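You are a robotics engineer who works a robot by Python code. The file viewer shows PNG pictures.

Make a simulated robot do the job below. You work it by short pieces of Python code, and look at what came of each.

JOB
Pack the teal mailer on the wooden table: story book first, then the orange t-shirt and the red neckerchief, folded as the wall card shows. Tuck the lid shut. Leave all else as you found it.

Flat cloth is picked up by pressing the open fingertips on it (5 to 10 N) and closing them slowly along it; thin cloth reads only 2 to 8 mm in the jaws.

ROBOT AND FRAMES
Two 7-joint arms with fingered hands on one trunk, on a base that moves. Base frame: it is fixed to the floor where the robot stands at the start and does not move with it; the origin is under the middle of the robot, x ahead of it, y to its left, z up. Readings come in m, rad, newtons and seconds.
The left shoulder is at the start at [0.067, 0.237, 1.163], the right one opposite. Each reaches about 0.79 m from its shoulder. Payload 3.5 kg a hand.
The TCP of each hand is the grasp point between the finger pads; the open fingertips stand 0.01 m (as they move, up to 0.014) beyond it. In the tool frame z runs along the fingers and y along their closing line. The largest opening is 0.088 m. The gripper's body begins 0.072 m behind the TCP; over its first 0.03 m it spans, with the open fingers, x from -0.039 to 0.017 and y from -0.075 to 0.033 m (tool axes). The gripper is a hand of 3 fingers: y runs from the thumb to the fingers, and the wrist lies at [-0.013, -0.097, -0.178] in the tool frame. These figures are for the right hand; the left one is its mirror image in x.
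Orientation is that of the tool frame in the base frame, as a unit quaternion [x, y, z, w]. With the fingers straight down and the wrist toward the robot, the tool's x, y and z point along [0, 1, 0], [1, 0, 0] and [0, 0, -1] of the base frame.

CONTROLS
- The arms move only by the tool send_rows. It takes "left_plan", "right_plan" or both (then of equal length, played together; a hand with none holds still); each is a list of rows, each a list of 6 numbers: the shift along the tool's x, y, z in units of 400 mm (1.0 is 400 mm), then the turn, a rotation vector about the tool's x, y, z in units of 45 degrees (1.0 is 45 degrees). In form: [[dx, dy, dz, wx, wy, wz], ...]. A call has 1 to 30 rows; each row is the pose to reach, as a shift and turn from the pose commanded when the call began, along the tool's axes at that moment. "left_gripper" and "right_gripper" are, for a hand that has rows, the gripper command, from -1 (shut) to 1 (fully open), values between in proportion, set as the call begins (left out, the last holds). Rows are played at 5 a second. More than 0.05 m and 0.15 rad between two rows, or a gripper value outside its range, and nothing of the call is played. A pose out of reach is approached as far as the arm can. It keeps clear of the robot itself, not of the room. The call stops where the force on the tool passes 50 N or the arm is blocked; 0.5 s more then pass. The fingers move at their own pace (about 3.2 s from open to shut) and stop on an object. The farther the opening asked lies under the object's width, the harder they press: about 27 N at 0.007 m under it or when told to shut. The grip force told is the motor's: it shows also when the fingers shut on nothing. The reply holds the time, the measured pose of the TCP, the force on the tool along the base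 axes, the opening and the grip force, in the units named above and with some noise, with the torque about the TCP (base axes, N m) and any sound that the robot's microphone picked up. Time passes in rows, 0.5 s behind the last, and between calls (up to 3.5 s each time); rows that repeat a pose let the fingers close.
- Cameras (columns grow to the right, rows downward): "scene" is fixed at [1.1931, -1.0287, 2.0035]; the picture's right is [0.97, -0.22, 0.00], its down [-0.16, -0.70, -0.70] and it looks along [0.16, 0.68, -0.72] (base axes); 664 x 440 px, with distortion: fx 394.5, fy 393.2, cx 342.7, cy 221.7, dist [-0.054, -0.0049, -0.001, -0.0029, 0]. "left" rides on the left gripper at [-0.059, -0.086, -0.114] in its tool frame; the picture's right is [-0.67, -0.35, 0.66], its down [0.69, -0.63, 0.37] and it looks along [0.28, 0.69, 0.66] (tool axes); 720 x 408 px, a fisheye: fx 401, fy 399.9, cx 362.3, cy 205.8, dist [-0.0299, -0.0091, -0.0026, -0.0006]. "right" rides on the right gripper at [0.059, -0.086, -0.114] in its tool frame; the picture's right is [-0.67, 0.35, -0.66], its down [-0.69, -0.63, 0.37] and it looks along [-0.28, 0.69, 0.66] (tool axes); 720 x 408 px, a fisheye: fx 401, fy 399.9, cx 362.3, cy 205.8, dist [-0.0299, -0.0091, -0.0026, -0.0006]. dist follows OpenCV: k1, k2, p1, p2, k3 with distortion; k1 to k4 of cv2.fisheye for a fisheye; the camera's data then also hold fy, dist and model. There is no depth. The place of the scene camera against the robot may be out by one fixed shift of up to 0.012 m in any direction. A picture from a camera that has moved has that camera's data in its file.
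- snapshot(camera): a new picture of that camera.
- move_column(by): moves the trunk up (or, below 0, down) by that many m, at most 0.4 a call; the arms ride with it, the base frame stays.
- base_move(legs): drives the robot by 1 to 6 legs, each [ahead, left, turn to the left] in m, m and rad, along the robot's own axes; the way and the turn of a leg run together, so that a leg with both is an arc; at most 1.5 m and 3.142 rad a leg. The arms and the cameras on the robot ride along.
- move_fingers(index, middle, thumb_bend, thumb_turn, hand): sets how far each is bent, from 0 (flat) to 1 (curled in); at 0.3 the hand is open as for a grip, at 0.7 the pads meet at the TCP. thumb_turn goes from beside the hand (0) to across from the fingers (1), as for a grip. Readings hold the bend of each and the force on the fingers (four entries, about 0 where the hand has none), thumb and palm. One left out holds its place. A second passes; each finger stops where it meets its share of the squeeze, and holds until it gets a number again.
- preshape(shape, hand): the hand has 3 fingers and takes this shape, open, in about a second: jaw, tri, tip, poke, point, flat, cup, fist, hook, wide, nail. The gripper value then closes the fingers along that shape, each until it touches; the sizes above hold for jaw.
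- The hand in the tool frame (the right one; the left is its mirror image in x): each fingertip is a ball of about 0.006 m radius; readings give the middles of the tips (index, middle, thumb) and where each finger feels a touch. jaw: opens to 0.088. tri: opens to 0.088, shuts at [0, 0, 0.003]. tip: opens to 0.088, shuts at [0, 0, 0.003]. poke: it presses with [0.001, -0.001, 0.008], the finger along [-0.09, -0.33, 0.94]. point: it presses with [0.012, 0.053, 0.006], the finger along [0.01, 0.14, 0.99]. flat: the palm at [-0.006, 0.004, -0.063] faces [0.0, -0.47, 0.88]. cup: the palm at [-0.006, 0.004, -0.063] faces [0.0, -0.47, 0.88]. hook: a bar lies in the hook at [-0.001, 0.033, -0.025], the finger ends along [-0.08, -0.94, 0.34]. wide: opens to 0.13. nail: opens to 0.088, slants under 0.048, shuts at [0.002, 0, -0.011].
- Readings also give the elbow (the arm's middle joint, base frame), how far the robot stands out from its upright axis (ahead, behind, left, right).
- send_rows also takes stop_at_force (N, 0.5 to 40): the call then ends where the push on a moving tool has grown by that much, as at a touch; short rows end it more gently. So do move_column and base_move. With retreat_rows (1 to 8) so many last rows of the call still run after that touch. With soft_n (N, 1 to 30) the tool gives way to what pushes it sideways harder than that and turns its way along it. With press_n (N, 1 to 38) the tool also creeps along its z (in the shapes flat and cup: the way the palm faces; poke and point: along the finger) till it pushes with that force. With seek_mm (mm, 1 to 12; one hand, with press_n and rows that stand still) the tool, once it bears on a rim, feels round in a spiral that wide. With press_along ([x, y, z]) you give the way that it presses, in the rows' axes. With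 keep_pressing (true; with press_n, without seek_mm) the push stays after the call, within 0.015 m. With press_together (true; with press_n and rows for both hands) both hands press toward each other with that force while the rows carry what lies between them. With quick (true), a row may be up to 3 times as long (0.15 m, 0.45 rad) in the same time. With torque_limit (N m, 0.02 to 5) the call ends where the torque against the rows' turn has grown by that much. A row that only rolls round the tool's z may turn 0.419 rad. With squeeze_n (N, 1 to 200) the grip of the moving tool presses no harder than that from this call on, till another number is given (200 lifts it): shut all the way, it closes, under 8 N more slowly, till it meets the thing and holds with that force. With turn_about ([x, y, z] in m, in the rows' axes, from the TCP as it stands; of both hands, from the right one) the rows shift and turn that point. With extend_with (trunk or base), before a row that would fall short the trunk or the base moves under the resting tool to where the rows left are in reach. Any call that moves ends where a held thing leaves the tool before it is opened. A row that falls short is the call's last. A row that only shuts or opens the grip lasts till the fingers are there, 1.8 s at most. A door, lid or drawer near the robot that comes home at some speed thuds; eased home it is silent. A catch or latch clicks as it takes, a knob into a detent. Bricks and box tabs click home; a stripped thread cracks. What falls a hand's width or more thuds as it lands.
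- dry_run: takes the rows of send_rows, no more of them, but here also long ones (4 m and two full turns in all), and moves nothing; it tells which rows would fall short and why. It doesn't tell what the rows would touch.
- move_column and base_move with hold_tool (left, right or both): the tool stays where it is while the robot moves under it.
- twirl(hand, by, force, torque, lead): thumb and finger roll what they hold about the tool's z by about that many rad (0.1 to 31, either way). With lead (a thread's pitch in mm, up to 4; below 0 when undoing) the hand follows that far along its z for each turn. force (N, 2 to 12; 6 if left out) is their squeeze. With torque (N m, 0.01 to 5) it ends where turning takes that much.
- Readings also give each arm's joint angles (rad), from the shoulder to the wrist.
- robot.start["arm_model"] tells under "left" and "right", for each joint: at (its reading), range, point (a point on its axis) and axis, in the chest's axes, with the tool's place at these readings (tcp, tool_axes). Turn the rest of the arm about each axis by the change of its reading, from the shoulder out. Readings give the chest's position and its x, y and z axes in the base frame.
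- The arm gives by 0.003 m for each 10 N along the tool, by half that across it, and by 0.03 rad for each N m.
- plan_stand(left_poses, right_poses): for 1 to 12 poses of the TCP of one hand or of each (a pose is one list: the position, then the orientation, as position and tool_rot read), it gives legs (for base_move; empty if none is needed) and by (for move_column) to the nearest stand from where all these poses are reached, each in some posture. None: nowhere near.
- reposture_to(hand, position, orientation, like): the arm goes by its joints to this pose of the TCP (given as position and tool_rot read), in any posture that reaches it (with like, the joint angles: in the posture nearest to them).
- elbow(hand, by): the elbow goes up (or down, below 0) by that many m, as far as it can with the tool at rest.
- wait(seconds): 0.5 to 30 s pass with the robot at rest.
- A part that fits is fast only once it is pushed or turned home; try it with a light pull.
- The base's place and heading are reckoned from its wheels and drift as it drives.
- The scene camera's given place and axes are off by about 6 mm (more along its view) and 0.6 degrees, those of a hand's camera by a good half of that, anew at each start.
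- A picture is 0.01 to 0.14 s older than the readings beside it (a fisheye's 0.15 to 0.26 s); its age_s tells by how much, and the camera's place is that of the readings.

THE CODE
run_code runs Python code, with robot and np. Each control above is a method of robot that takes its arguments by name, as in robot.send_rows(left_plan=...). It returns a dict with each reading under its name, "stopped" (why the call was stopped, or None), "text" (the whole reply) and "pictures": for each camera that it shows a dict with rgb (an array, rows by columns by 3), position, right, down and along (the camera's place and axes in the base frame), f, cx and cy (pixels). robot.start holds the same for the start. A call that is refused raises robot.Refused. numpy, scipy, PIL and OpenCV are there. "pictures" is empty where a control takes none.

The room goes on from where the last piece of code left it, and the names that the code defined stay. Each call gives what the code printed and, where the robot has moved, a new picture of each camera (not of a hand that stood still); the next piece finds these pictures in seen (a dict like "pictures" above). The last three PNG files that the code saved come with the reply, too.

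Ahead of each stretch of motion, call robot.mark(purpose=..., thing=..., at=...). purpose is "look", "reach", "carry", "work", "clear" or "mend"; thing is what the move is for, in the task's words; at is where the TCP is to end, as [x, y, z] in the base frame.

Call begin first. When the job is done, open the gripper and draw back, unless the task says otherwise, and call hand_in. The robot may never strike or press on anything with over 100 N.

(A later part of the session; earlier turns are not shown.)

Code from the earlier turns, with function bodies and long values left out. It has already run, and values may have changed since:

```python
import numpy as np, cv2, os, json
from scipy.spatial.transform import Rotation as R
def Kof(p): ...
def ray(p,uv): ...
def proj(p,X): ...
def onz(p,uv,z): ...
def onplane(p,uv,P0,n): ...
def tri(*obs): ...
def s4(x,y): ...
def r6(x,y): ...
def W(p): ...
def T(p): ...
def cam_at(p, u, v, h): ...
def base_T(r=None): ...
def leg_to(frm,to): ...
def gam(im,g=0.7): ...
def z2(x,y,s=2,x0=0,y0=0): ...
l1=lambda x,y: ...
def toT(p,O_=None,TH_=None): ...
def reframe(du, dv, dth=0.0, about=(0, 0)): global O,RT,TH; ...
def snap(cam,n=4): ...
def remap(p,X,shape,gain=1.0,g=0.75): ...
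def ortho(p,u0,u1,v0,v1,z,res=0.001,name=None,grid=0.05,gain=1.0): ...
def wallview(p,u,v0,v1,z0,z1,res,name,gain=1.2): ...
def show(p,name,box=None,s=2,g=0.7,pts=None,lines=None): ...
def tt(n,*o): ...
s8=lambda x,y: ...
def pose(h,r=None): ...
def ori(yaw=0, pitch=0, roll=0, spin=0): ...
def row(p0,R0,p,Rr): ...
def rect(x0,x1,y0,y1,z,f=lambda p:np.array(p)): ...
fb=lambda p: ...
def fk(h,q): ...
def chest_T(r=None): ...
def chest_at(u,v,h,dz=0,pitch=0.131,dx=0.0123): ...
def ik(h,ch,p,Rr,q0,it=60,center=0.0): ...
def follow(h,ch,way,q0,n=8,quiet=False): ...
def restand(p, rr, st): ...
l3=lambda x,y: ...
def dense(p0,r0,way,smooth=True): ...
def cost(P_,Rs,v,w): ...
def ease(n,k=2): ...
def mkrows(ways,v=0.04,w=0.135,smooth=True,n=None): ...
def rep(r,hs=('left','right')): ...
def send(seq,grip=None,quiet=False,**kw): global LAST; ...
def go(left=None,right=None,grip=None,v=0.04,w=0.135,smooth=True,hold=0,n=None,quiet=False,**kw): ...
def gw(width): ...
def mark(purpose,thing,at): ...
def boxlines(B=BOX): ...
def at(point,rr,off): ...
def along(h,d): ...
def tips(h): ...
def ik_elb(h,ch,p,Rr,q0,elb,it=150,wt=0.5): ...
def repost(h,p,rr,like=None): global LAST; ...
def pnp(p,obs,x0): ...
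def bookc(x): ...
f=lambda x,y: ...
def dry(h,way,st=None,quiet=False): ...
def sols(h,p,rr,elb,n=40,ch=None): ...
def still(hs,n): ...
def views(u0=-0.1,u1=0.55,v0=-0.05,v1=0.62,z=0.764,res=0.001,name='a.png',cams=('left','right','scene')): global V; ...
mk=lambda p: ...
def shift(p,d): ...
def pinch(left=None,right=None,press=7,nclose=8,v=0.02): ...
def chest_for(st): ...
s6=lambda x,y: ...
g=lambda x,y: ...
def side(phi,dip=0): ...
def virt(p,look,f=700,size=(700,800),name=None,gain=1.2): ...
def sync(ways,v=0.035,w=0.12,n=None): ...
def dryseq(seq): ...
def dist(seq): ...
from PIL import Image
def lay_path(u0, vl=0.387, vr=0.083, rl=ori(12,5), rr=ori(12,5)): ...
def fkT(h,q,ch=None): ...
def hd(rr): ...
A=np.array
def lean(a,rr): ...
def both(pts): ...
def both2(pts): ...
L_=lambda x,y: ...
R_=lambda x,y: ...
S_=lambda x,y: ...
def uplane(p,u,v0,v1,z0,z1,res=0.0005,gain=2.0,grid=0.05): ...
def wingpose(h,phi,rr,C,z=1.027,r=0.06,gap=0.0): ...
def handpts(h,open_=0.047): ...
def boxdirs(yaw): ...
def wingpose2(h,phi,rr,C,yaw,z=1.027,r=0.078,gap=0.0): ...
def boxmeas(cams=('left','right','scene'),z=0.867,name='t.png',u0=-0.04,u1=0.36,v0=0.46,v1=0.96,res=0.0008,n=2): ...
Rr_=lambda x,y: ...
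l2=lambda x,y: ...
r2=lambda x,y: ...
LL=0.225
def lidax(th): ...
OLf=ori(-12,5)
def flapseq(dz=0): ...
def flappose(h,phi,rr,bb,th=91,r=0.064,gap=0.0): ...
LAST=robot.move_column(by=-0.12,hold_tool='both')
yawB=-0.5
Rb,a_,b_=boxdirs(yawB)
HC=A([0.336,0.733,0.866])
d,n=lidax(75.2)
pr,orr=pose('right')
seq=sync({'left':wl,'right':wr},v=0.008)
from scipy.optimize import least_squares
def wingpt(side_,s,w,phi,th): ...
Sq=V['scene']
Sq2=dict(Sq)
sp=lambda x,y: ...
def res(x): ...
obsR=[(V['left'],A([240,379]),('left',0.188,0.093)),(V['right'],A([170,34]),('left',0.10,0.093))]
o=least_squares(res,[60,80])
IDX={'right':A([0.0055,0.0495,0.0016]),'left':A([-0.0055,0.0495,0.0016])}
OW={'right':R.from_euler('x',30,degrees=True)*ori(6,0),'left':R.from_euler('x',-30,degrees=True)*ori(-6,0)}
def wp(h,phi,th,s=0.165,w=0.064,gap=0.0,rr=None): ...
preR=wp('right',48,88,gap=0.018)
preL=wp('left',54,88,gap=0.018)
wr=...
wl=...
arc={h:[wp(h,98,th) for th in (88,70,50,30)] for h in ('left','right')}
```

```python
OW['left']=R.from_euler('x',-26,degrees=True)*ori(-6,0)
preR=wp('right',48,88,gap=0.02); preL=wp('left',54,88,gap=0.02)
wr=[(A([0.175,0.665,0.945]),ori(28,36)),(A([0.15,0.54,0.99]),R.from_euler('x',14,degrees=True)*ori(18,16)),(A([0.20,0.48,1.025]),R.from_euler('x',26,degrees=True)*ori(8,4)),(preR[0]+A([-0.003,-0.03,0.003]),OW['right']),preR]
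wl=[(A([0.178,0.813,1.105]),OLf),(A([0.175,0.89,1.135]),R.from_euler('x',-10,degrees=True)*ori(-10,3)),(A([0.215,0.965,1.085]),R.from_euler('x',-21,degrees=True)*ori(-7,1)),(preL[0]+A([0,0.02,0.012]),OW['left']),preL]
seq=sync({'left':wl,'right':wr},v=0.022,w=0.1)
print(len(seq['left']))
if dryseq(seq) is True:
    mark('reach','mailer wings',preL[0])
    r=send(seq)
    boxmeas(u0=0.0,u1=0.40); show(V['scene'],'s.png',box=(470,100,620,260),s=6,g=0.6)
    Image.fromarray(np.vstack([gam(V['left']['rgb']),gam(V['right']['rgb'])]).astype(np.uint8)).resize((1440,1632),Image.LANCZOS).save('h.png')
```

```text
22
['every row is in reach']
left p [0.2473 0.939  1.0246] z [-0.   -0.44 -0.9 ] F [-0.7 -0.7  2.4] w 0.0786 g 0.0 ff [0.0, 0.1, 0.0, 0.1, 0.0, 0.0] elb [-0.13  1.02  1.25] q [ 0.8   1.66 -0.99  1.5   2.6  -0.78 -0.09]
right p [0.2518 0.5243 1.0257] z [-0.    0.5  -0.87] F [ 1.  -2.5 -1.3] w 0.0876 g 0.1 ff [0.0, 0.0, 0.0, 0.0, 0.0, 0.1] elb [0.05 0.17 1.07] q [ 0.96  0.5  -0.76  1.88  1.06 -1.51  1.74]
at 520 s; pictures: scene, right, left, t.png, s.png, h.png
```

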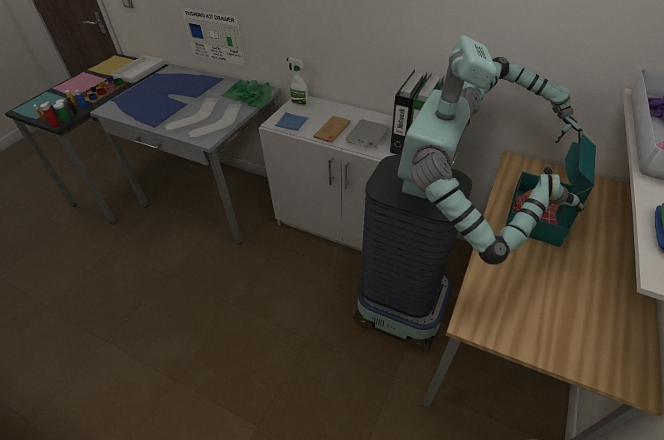

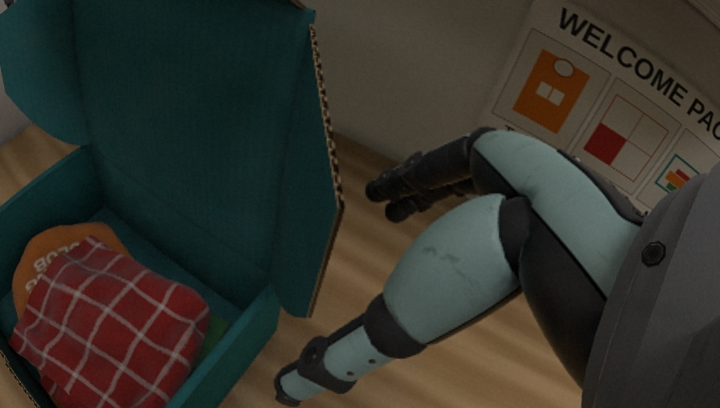

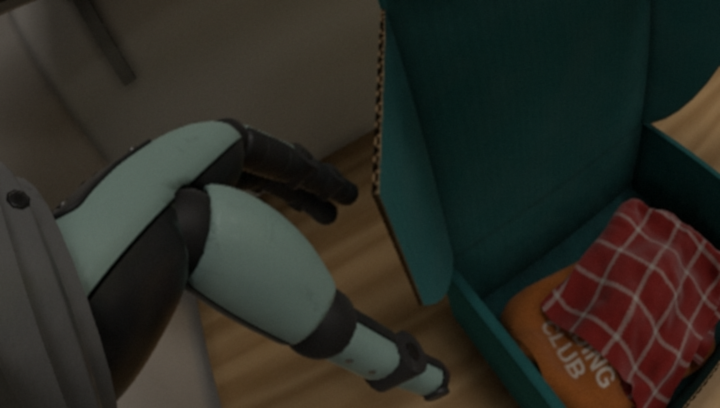

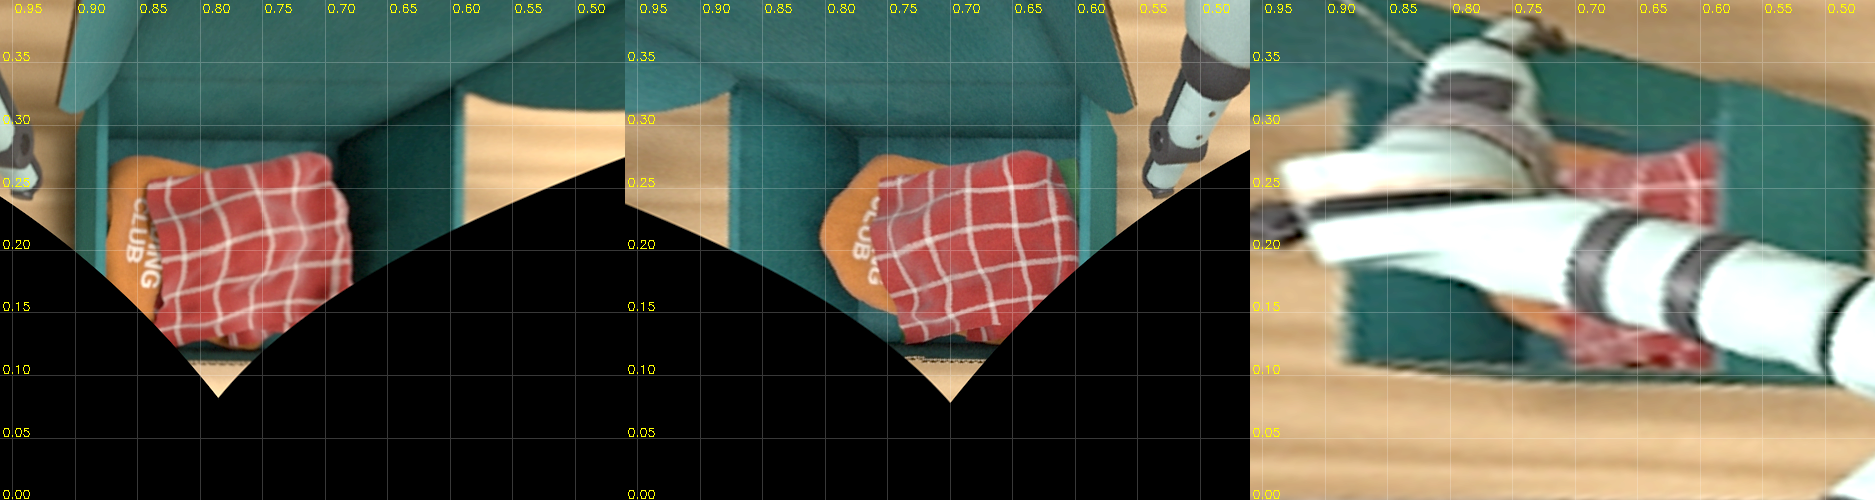

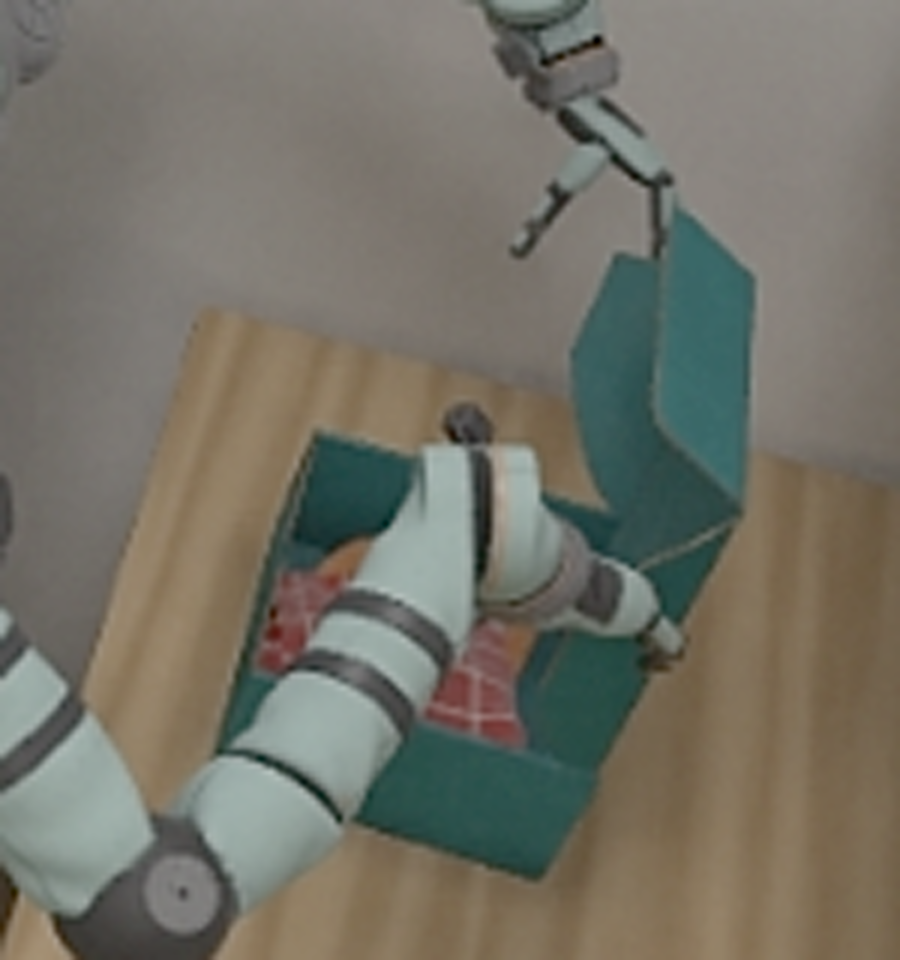

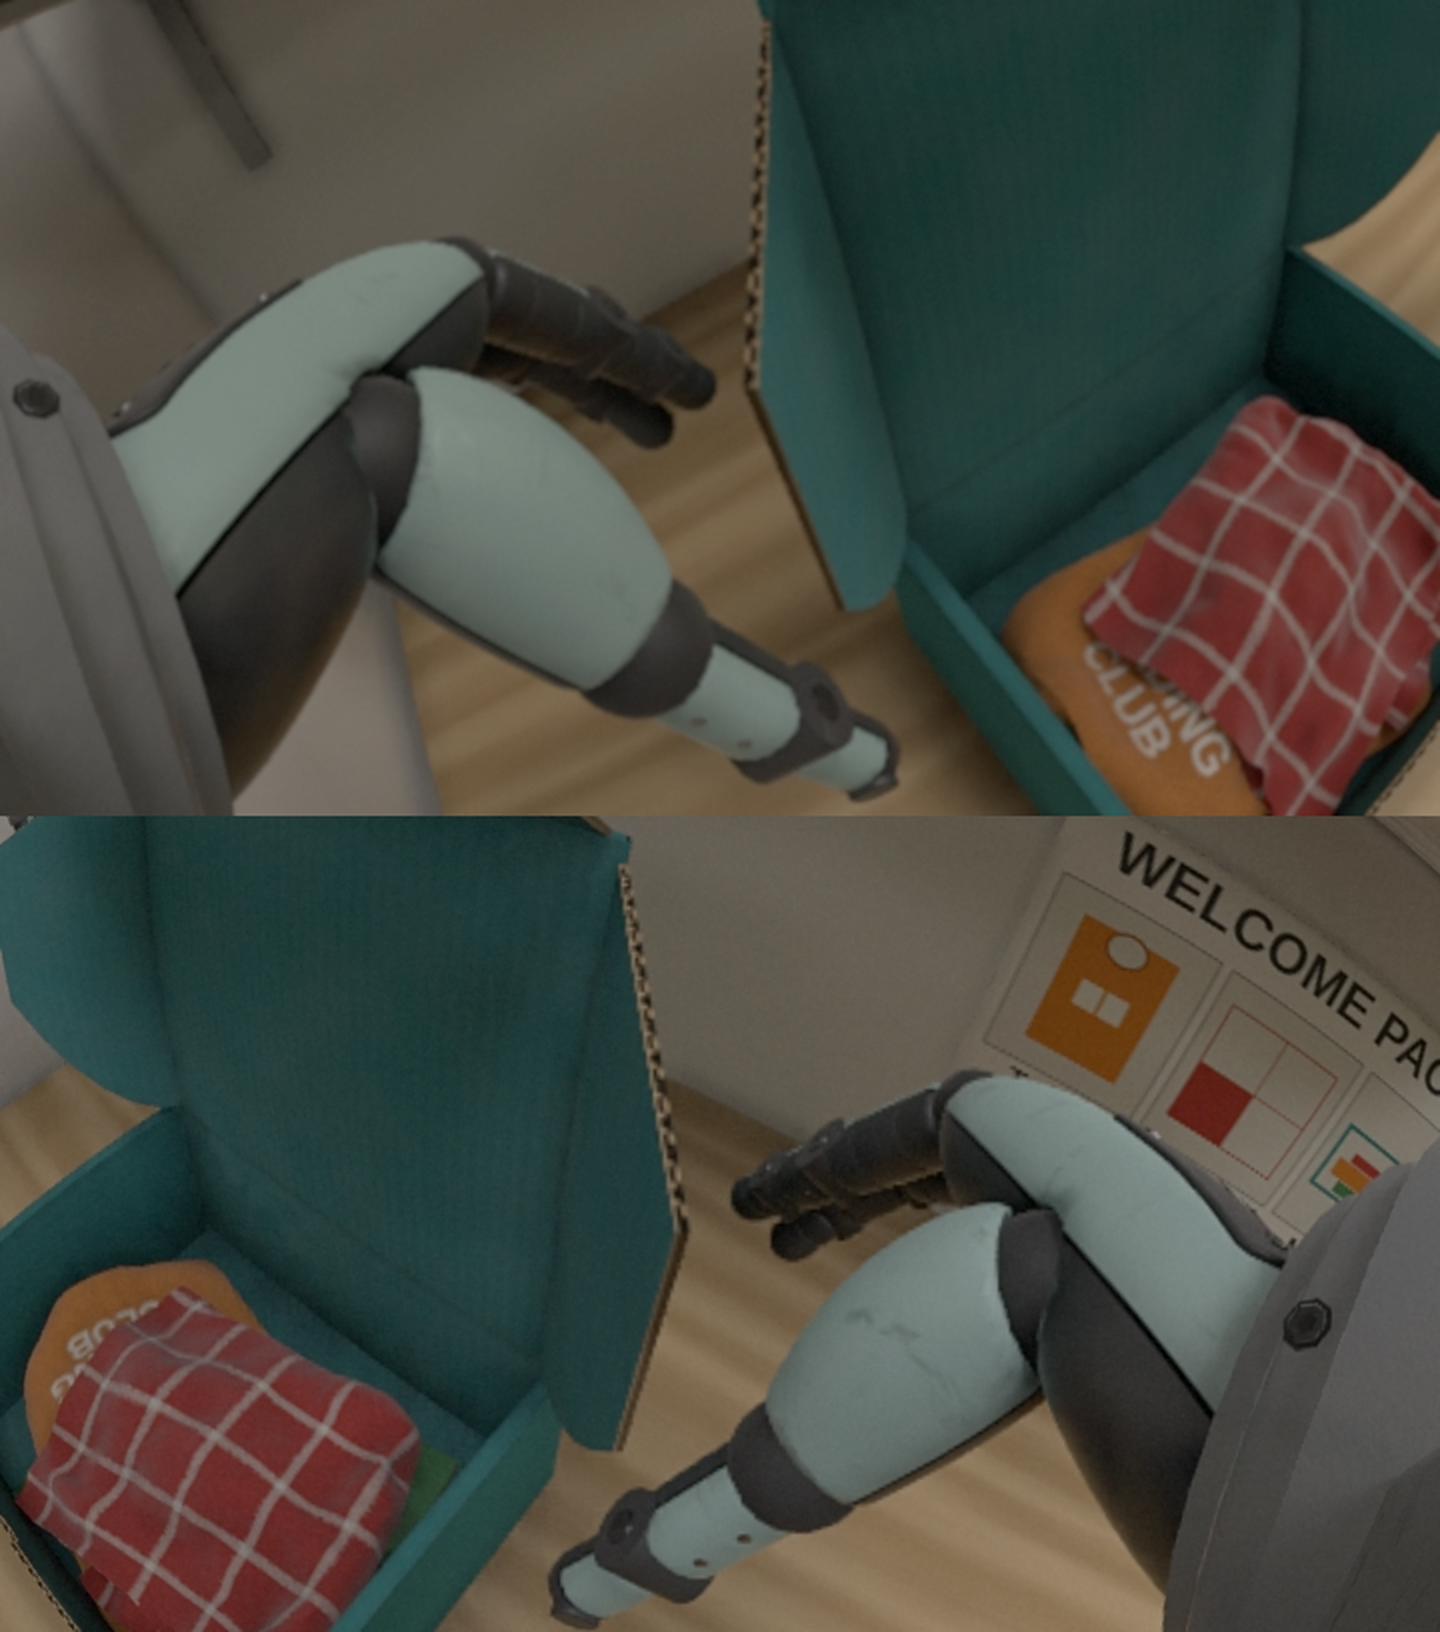

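```python
def flappt(bb,r,phi,th):
    d,n=lidax(th); f=np.radians(phi); return HC+bb*b_+LL*d+r*(np.cos(f)*d-np.sin(f)*n)
def scn(p):
    q=dict(p); q['position']=p['position']+A([-0.004,0.006,0]); return q
Lq,Rq,Sq=V['left'],V['right'],scn(V['scene'])
hl=lambda x,y:A([x/2-0.25,y/2-0.25]); hr=lambda x,y:A([x/2-0.25,(y-816)/2-0.25])
O_=[(Lq,hl(752,388),'l',0.188,0.093),(Lq,hl(843,608),'l',0.10,0.093),(Lq,hl(766,18),'l',0.218,0.0),(Rq,hr(15,1005),'l',0.10,0.093),
    (Rq,hr(684,1228),'r',0.188,0.093),(Rq,hr(617,1450),'r',0.10,0.093),(Rq,hr(625,865),'r',0.218,0.0),(Sq,sp(616,254),'l',0.188,0.093),(Sq,sp(573,352),'l',0.10,0.093),(Sq,sp(742,505),'r',0.225,0),(Sq,sp(754,275),'l',0.225,0)]
HC0=HC.copy()
def res(x):
    global HC
    HC=HC0+A([x[3],x[4],0])
    return np.concatenate([proj(p,wingpt('left' if k=='l' else 'right',s,w,x[0] if k=='l' else x[1],x[2])[None])[0]-uv for p,uv,k,s,w in O_])
o=least_squares(res,[54,48,88,0,0],x_scale=[1,1,1,.001,.001]); print(o.x.round(4),o.fun.round(1)); res(o.x); TH_=o.x[2]; print(HC)
for ph in (45,55,65): print(ph,((proj(Sq,A([flappt(-0.11,0.08,ph,TH_),flappt(0.11,0.08,ph,TH_)]))-A([470,100])+0.42)*6).round())
```

```text
[53.9851 48.3238 87.6301  0.0035  0.001 ] [ 1.2  1.  -0.4 -0.2  3.6  2.7 -2.4 -5.9 -0.7 -1.4  0.9 -1.1  0.9 -3.1 -0.   1.   0.2  1.2 -0.1  1.3 -1.3  0.9]
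[0.3395 0.734  0.866 ]
45 [[680. 392.]
 [689. 210.]]
55 [[658. 403.]
 [669. 221.]]
65 [[639. 416.]
 [652. 234.]]
at 520 s; pictures: none, as the robot has not moved
```

```python
HC=A([0.337,0.735,0.866]); yawB=0.0; Rb,a_,b_=boxdirs(yawB)
ways={h:[wp(h,f0,87.6,gap=0.002),wp(h,70,87.6),wp(h,85,87.6),wp(h,100,87.6),wp(h,101,81),wp(h,101,73)] for h,f0 in (('left',55),('right',52))}
seq=sync(ways,v=0.009)
print(len(seq['left']))
if dryseq(seq) is True:
    mark('work','mailer wings and lid',ways['left'][-1][0])
    r=send(seq)
    boxmeas(u0=0.0,u1=0.40); show(V['scene'],'s.png',box=(470,100,620,260),s=6,g=0.6)
    Image.fromarray(np.vstack([gam(V['left']['rgb']),gam(V['right']['rgb'])]).astype(np.uint8)).resize((1440,1632),Image.LANCZOS).save('h.png')
```

```text
16
['every row is in reach']
left p [0.1787 0.8764 1.0019] z [-0.   -0.44 -0.9 ] F [-2.8 -0.4  2.8] w 0.0789 g 0.1 ff [0.9, 0.1, 0.1, 0.0, 0.0, 0.0] elb [-0.17  1.02  1.29] q [ 0.67  1.85 -1.03  1.94  2.46 -0.41 -0.08]
right p [0.1788 0.5941 1.0013] z [ 0.    0.5  -0.87] F [ 2.2 -0.4 -0.1] w 0.0876 g 0.1 ff [1.2, 0.1, 0.1, 0.0, 0.0, 0.0] elb [0.04 0.22 1.04] q [ 0.94  0.32 -0.92  1.98  0.89 -1.69  2.01]
at 523 s; pictures: scene, right, left, t.png, s.png, h.png
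```

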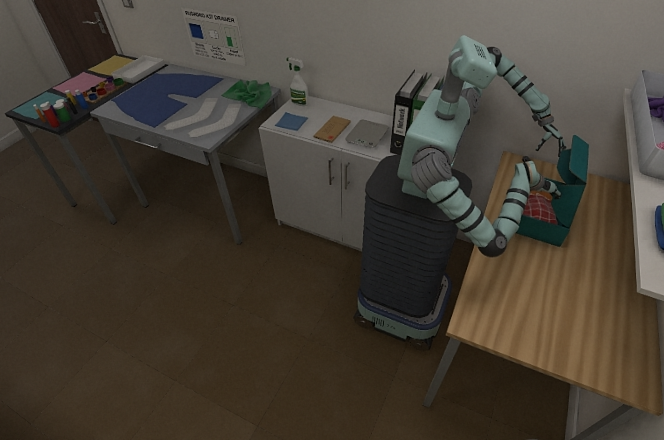

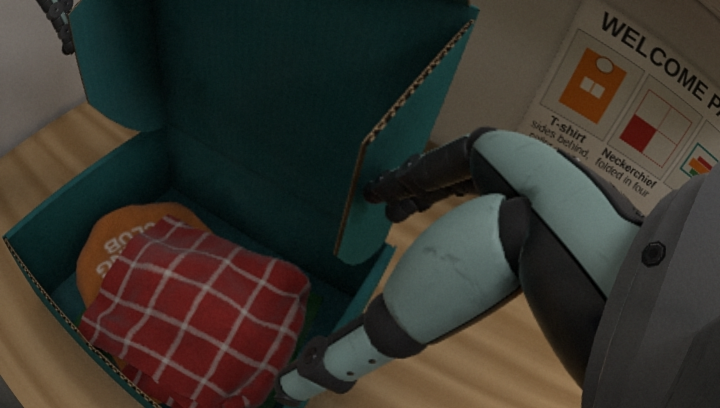

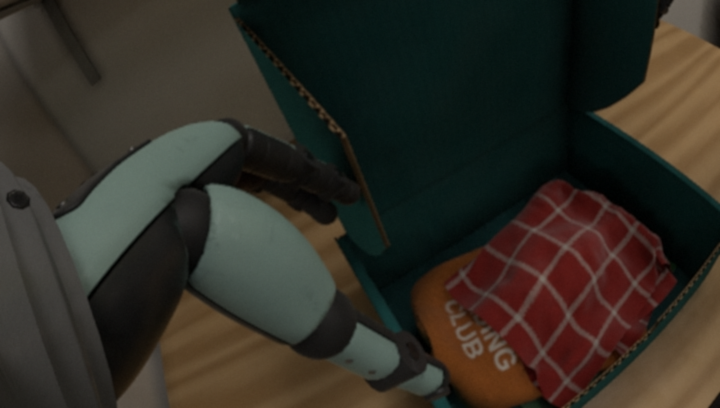

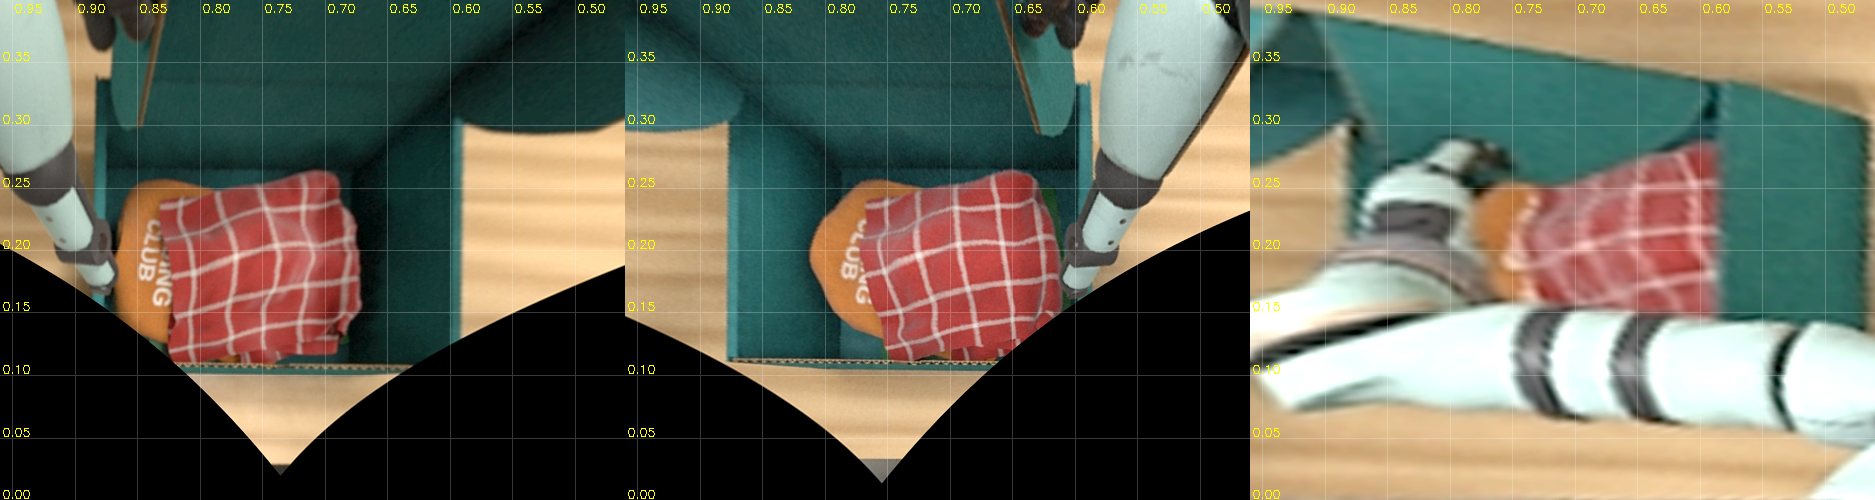

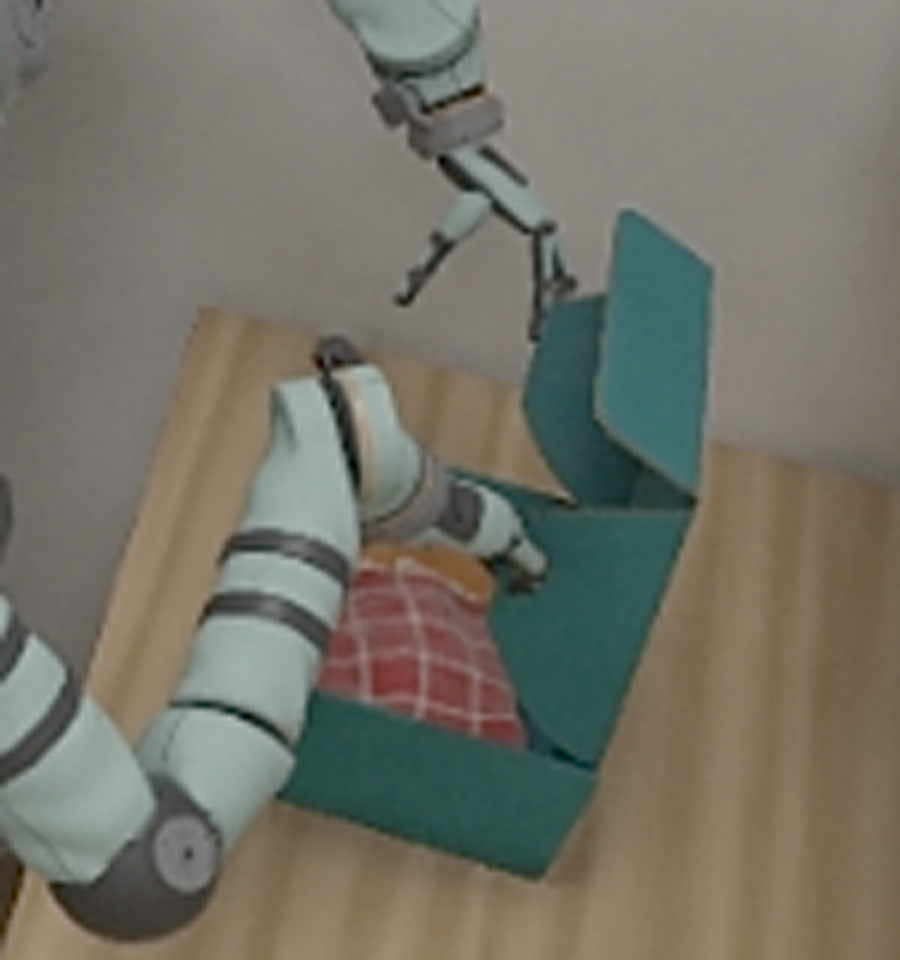

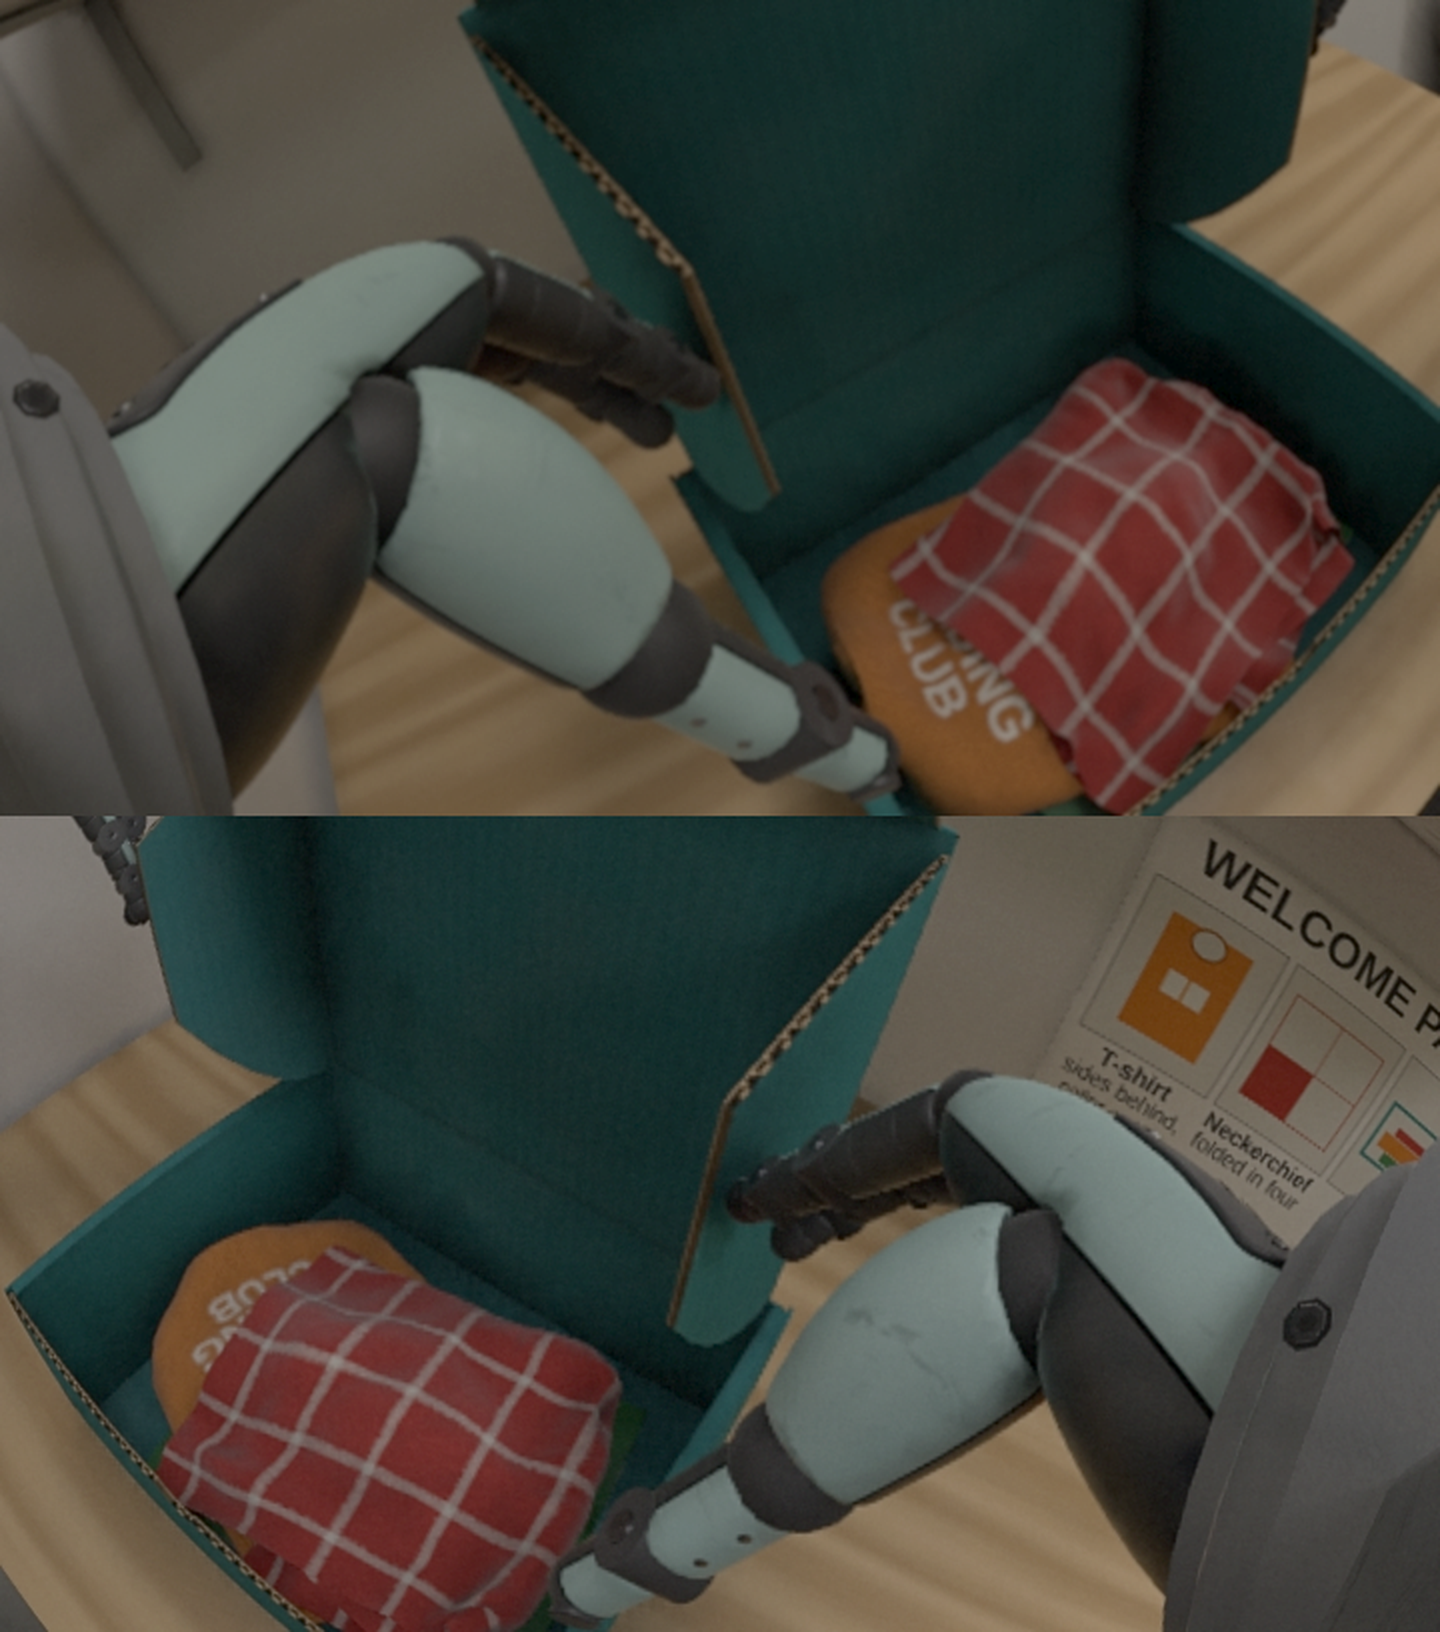

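```python
def tp(h):
    s=1 if h=='right' else -1
    return {'i':A([s*0.005,0.0385,0.0045]),'m':A([-s*0.009,0.0395,0.0035]),'t':A([0,-0.0395,0.003])}
def hookrot(h,gam_,rho=33,hd_=11):
    s=1 if h=='right' else -1
    return R.from_euler('y',-gam_,degrees=True)*R.from_euler('x',s*rho,degrees=True)*ori(s*hd_,0)
def lidco(h,P,th):
    d,n=lidax(th); sg=1 if h=='left' else -1; q=P-HC-sg*0.1355*b_
    return A([q@d,q@n,-sg*(q@b_)])   # s, n (behind +), inward
def hookpose(h,th,s,gam_,phi=98,nn=0.009):
    rr=hookrot(h,gam_); d,n=lidax(th); sg=1 if h=='left' else -1; T_=tp(h)
    p=HC+sg*0.1355*b_+s*d+nn*n-rr.apply(T_['i'])
    t=lidco(h,p+rr.apply(T_['t']),th); want=-t[1]*np.tan(np.radians(phi-90))-0.0075
    p=p-sg*b_*(want-t[2])
    return (p,rr)
def thumbpose(h,phi,th,s=0.183,w=0.06,gap=0.0):
    rr=hookrot(h,0); d,n=lidax(th); sg=1 if h=='left' else -1; f=np.radians(phi); m=sg*np.sin(f)*b_+np.cos(f)*n
    return (wingpt(h,s,w,phi,th)+(0.0075+gap)*m-rr.apply(tp(h)['t']),rr)
ARC=[(87.6,0.194,0),(75,0.18,6),(60,0.168,13),(45,0.16,21),(32,0.158,28)]
for h in ('right','left'):
    for phi in (50,65,80,98):
        p,rr=thumbpose(h,phi,87.6); print(h,phi,p.round(3),{k:lidco(h,p+rr.apply(v),87.6).round(3).tolist() for k,v in tp(h).items()})
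    for th,s,g in ARC:
        p,rr=hookpose(h,th,s,g); print(h,th,p.round(3),{k:lidco(h,p+rr.apply(v),th).round(3).tolist() for k,v in tp(h).items()})
```

```text
right 50 [0.327 0.56  1.054] {'i': [0.189, 0.035, -0.027], 'm': [0.183, 0.038, -0.039], 't': [0.183, -0.041, -0.044]}
right 65 [0.317 0.572 1.053] {'i': [0.189, 0.025, -0.015], 'm': [0.183, 0.028, -0.027], 't': [0.183, -0.051, -0.032]}
right 80 [0.31  0.586 1.053] {'i': [0.189, 0.018, -0.0], 'm': [0.183, 0.022, -0.012], 't': [0.183, -0.058, -0.018]}
right 98 [0.308 0.605 1.053] {'i': [0.189, 0.015, 0.018], 'm': [0.183, 0.019, 0.006], 't': [0.183, -0.06, 0.001]}
right 87.6 [0.301 0.606 1.057] {'i': [0.194, 0.009, 0.019], 'm': [0.187, 0.012, 0.007], 't': [0.188, -0.067, 0.002]}
right 75 [0.263 0.606 1.035] {'i': [0.18, 0.009, 0.019], 'm': [0.173, 0.012, 0.007], 't': [0.182, -0.067, 0.002]}
right 60 [0.226 0.606 1.005] {'i': [0.168, 0.009, 0.019], 'm': [0.161, 0.011, 0.007], 't': [0.181, -0.066, 0.002]}
right 45 [0.197 0.606 0.97 ] {'i': [0.16, 0.009, 0.019], 'm': [0.153, 0.01, 0.007], 't': [0.182, -0.064, 0.001]}
right 32 [0.177 0.605 0.938] {'i': [0.158, 0.009, 0.019], 'm': [0.151, 0.009, 0.007], 't': [0.188, -0.061, 0.001]}
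left 50 [0.327 0.91  1.054] {'i': [0.189, 0.035, -0.027], 'm': [0.183, 0.038, -0.039], 't': [0.183, -0.041, -0.044]}
left 65 [0.317 0.898 1.053] {'i': [0.189, 0.025, -0.015], 'm': [0.183, 0.028, -0.027], 't': [0.183, -0.051, -0.032]}
left 80 [0.31  0.884 1.053] {'i': [0.189, 0.018, -0.0], 'm': [0.183, 0.022, -0.012], 't': [0.183, -0.058, -0.018]}
left 98 [0.308 0.865 1.053] {'i': [0.189, 0.015, 0.018], 'm': [0.183, 0.019, 0.006], 't': [0.183, -0.06, 0.001]}
left 87.6 [0.301 0.864 1.057] {'i': [0.194, 0.009, 0.019], 'm': [0.187, 0.012, 0.007], 't': [0.188, -0.067, 0.002]}
left 75 [0.263 0.864 1.035] {'i': [0.18, 0.009, 0.019], 'm': [0.173, 0.012, 0.007], 't': [0.182, -0.067, 0.002]}
left 60 [0.226 0.864 1.005] {'i': [0.168, 0.009, 0.019], 'm': [0.161, 0.011, 0.007], 't': [0.181, -0.066, 0.002]}
left 45 [0.197 0.864 0.97 ] {'i': [0.16, 0.009, 0.019], 'm': [0.153, 0.01, 0.007], 't': [0.182, -0.064, 0.001]}
left 32 [0.177 0.865 0.938] {'i': [0.158, 0.009, 0.019], 'm': [0.151, 0.009, 0.007], 't': [0.188, -0.061, 0.001]}
at 523 s; pictures: none, as the robot has not moved
```

```python
F0={'left':54,'right':48}
w1={h:[wp(h,85,84,s=0.162,w=0.076),wp(h,65,87,s=0.165,w=0.07),wp(h,50,87.6,s=0.172,w=0.066,gap=0.012)] for h in F0}
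w2={}
for h in F0:
    sg=1 if h=='left' else -1; p,rr=thumbpose(h,F0[h],87.6,gap=0.016)
    w2[h]=[(A([0.275,0.735+sg*0.218,1.055]),rr),(p+A([-0.008,sg*0.022,0.006]),rr),(p,rr)]
w3={h:[thumbpose(h,f,87.6) for f in (F0[h]+2,68,83,98)] for h in F0}
allw={h:w1[h]+w2[h]+w3[h]+[hookpose(h,*x) for x in ARC] for h in F0}
ok=dry(allw,None)
follow('left',chest_T(),allw['left'],A(LAST['left_joint angles']))
if ok:
    mark('mend','mailer wings and lid',w3['left'][-1][0])
    r=send(sync(w1,v=0.016),quiet=True)
    seq=sync(w2,v=0.02)
    if not r['stopped'] and dryseq(seq) is True:
        r=send(seq,grip={'left':gw(0.066),'right':gw(0.066)})
        for h in F0: print(h,r[h+'_fingertips'])
```

```text
['every row is in reach']
[0.197 0.895 1.016] q [ 0.71  1.81 -1.    1.82  2.52 -0.53 -0.08] err 0.000 elb [-0.16  1.02  1.28] wr [0.1  0.99 1.17]
[0.22  0.917 1.024] q [ 0.75  1.75 -0.99  1.67  2.56 -0.66 -0.08] err 0.000 elb [-0.15  1.02  1.27] wr [0.12 1.02 1.17]
[0.243 0.938 1.033] q [ 0.8   1.67 -0.97  1.51  2.59 -0.79 -0.07] err 0.000 elb [-0.13  1.02  1.25] wr [0.15 1.04 1.18]
[0.275 0.953 1.055] q [ 0.86  1.51 -0.9   1.19  2.81 -1.09 -0.18] err 0.000 elb [-0.1   1.01  1.22] wr [0.18 1.08 1.19]
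[0.325 0.942 1.06 ] q [ 1.03  1.33 -0.95  0.94  2.73 -1.19 -0.11] err 0.000 elb [-0.04  0.99  1.21] wr [0.23 1.06 1.19]
[0.333 0.92  1.054] q [ 1.04  1.32 -0.97  1.    2.69 -1.12 -0.09] err 0.000 elb [-0.04  0.98  1.21] wr [0.24 1.04 1.19]
[0.323 0.906 1.054] q [ 1.01  1.37 -0.97  1.14  2.66 -1.03 -0.07] err 0.000 elb [-0.05  0.99  1.21] wr [0.23 1.03 1.19]
[0.315 0.895 1.053] q [ 0.99  1.41 -0.98  1.22  2.64 -0.98 -0.05] err 0.000 elb [-0.06  1.    1.22] wr [0.22 1.02 1.19]
[0.31  0.881 1.053] q [ 0.98  1.43 -0.99  1.31  2.6  -0.91 -0.02] err 0.000 elb [-0.07  1.    1.22] wr [0.22 1.   1.19]
[0.308 0.865 1.053] q [ 0.99  1.44 -1.    1.37  2.56 -0.86  0.02] err 0.000 elb [-0.07  1.    1.22] wr [0.21 0.99 1.19]
[0.301 0.864 1.057] q [ 0.98  1.47 -1.    1.41  2.56 -0.85  0.03] err 0.000 elb [-0.08  1.    1.23] wr [0.21 0.99 1.19]
[0.263 0.864 1.035] q [ 0.74  1.59 -0.89  1.62  2.64 -0.6  -0.23] err 0.000 elb [-0.12  1.02  1.23] wr [0.16 0.99 1.16]
[0.226 0.864 1.005] q [ 0.33  1.61 -0.6   1.76  2.83 -0.42 -0.66] err 0.000 elb [-0.16  1.03  1.22] wr [0.11 0.99 1.11]
[0.197 0.864 0.97 ] q [-0.06  1.42 -0.25  1.8   2.83 -0.38 -0.94] err 0.000 elb [-0.2   1.03  1.16] wr [0.06 0.99 1.06]
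[0.177 0.865 0.938] q [-0.2   1.2  -0.11  1.78  2.79 -0.44 -1.14] err 0.000 elb [-0.24  1.01  1.1 ] wr [0.03 0.99 1.01]
['every row is in reach']
left p [0.3339 0.9195 1.054 ] z [-0.   -0.54 -0.84] F [-0.7 -1.1  0.6] w 0.0663 g 0.1 ff [0.0, 0.0, 0.0, 0.0, 0.0, 0.0] elb [-0.04  0.98  1.19] q [ 0.92  1.27 -0.7   1.02  2.51 -1.21  0.02]
right p [0.3395 0.547  1.0546] z [ 0.    0.54 -0.84] F [ 0.9 -0.4 -0.9] w 0.0669 g 0.0 ff [0.1, 0.0, 0.1, 0.0, 0.1, 0.0] elb [0.08 0.21 1.1 ] q [ 1.13  0.42 -0.72  1.48  1.13 -1.23  1.36]
left [[-0.0051, 0.0389, 0.0034], [0.0091, 0.0385, 0.0034], [0.0003, -0.0385, 0.0032]]
right [[0.005, 0.0379, 0.004], [-0.0094, 0.0394, 0.0039], [0.0003, -0.0401, 0.0026]]
at 527 s; pictures: scene, right, left
```

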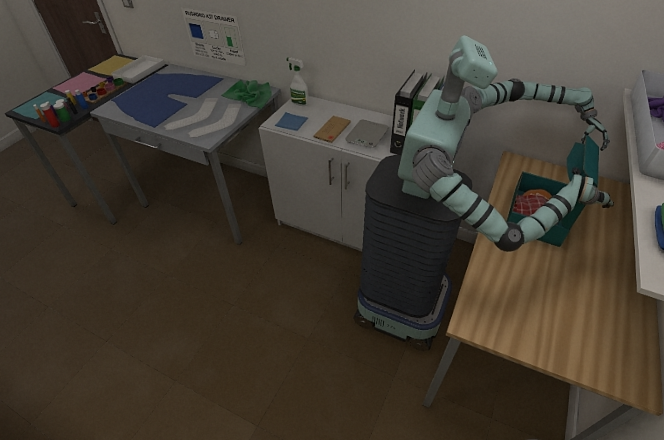

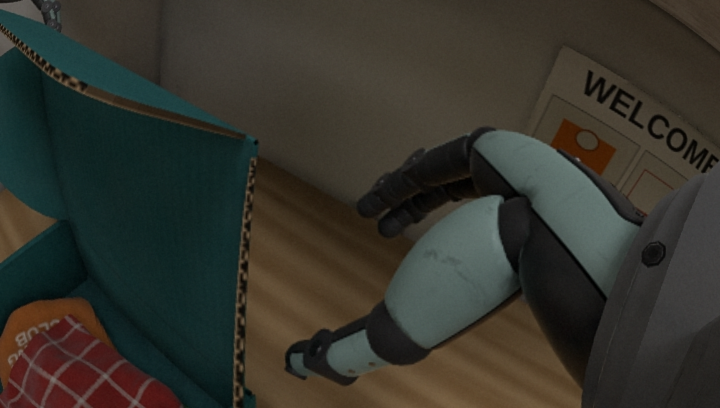

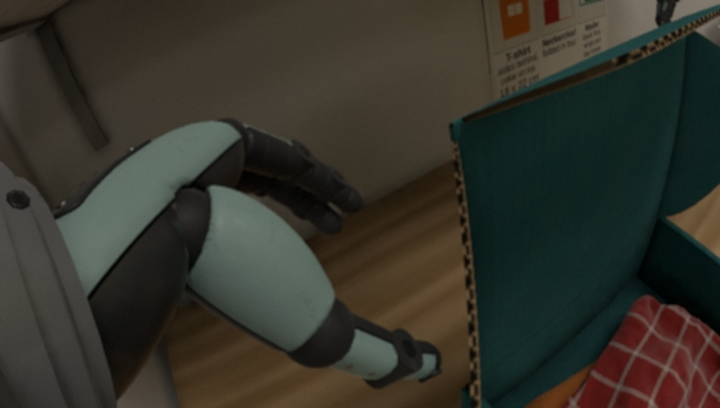

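```python
Lq,Rq=snap('left',n=1),snap('right',n=1)
for nm,q,uv,side_ in (('L',Lq,(452,125),'left'),('R',Rq,(257,141),'right')):
    X=onplane(q,uv,HC+A([0,0,0.225]),A([0,0,1.0])); print(nm,X.round(4),[proj(q,wingpt(side_,0.225,0,0,t)[None])[0].round() for t in (86,87.6,90)])
ways={h:w3[h]+[hookpose(h,*x) for x in ARC[:3]] for h in F0}
seqA=sync({h:w3[h] for h in F0},v=0.01)
if dryseq(seqA) is True:
    mark('work','mailer wings',w3['left'][-1][0])
    r=send(seqA)
```

```text
L [[0.3474 0.8682 1.091 ]] [array([495., 156.]), array([483., 148.]), array([465., 137.])]
R [[0.3422 0.5965 1.091 ]] [array([211., 162.]), array([223., 154.]), array([242., 143.])]
['every row is in reach']
left p [0.3077 0.8649 1.0524] z [-0.   -0.54 -0.84] F [1.1 2.4 1.8] w 0.0651 g 0.0 ff [0.1, 0.0, 0.0, 0.0, 1.7, 0.0] elb [-0.08  1.    1.2 ] q [ 0.81  1.39 -0.71  1.39  2.38 -0.96  0.16]
right p [0.3079 0.6051 1.0529] z [ 0.    0.55 -0.84] F [ 1.3 -3.8 -2.8] w 0.0657 g 0.0 ff [0.1, 0.1, 0.1, 0.1, 2.1, 0.0] elb [0.08 0.24 1.1 ] q [ 1.15  0.3  -0.77  1.5   1.01 -1.29  1.54]
at 530 s; pictures: scene, right, left
```

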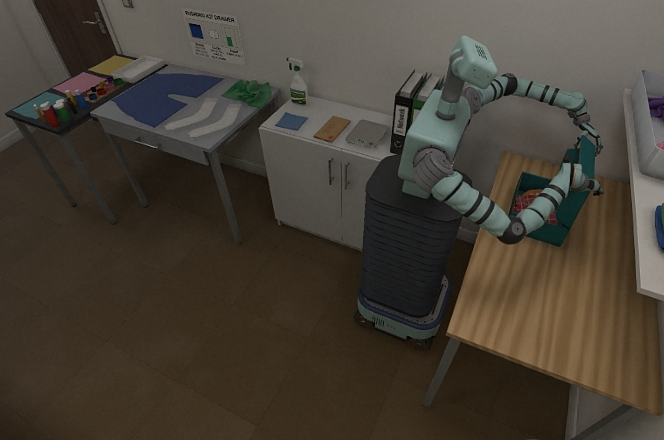

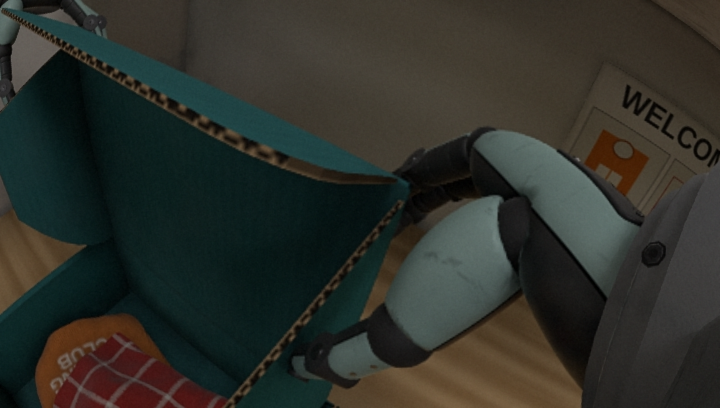

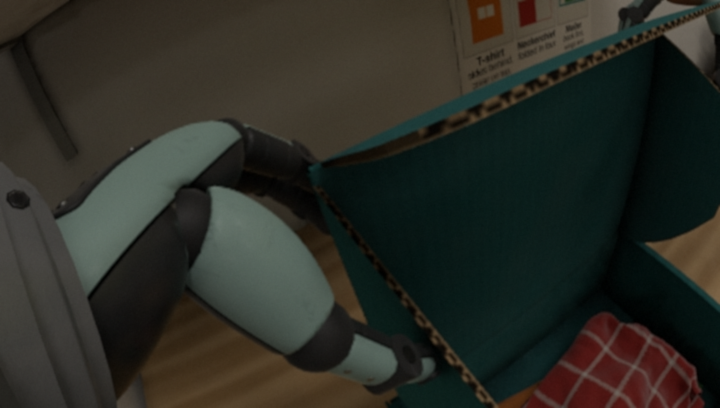

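```python
seq=sync({h:[hookpose(h,*x) for x in ARC[:3]] for h in F0},v=0.008)
if dryseq(seq) is True:
    mark('work','mailer lid',hookpose('left',*ARC[2])[0])
    r=send(seq)
    boxmeas(u0=0.0,u1=0.40); show(V['scene'],'s.png',box=(470,100,620,260),s=6,g=0.6)
    Image.fromarray(np.vstack([gam(V['left']['rgb']),gam(V['right']['rgb'])]).astype(np.uint8)).resize((1440,1632),Image.LANCZOS).save('h.png')
```

```text
['every row is in reach']
left p [0.2262 0.8638 1.0058] z [ 0.19 -0.55 -0.81] F [0.9 1.2 5.9] w 0.0588 g 0.5 ff [1.3, 0.6, 0.1, 0.0, 1.4, 0.0] elb [-0.17  1.03  1.18] q [ 0.14  1.49 -0.31  1.76  2.48 -0.5  -0.34]
right p [0.2251 0.6053 1.0054] z [ 0.19  0.54 -0.82] F [ 0.6 -2.1 -0.5] w 0.0663 g 0.0 ff [0.1, 0.0, 0.0, 0.1, 2.0, 0.1] elb [0.03 0.22 1.03] q [ 0.89  0.31 -0.92  1.88  0.54 -1.32  1.72]
at 533 s; pictures: scene, right, left, t.png, s.png, h.png
```

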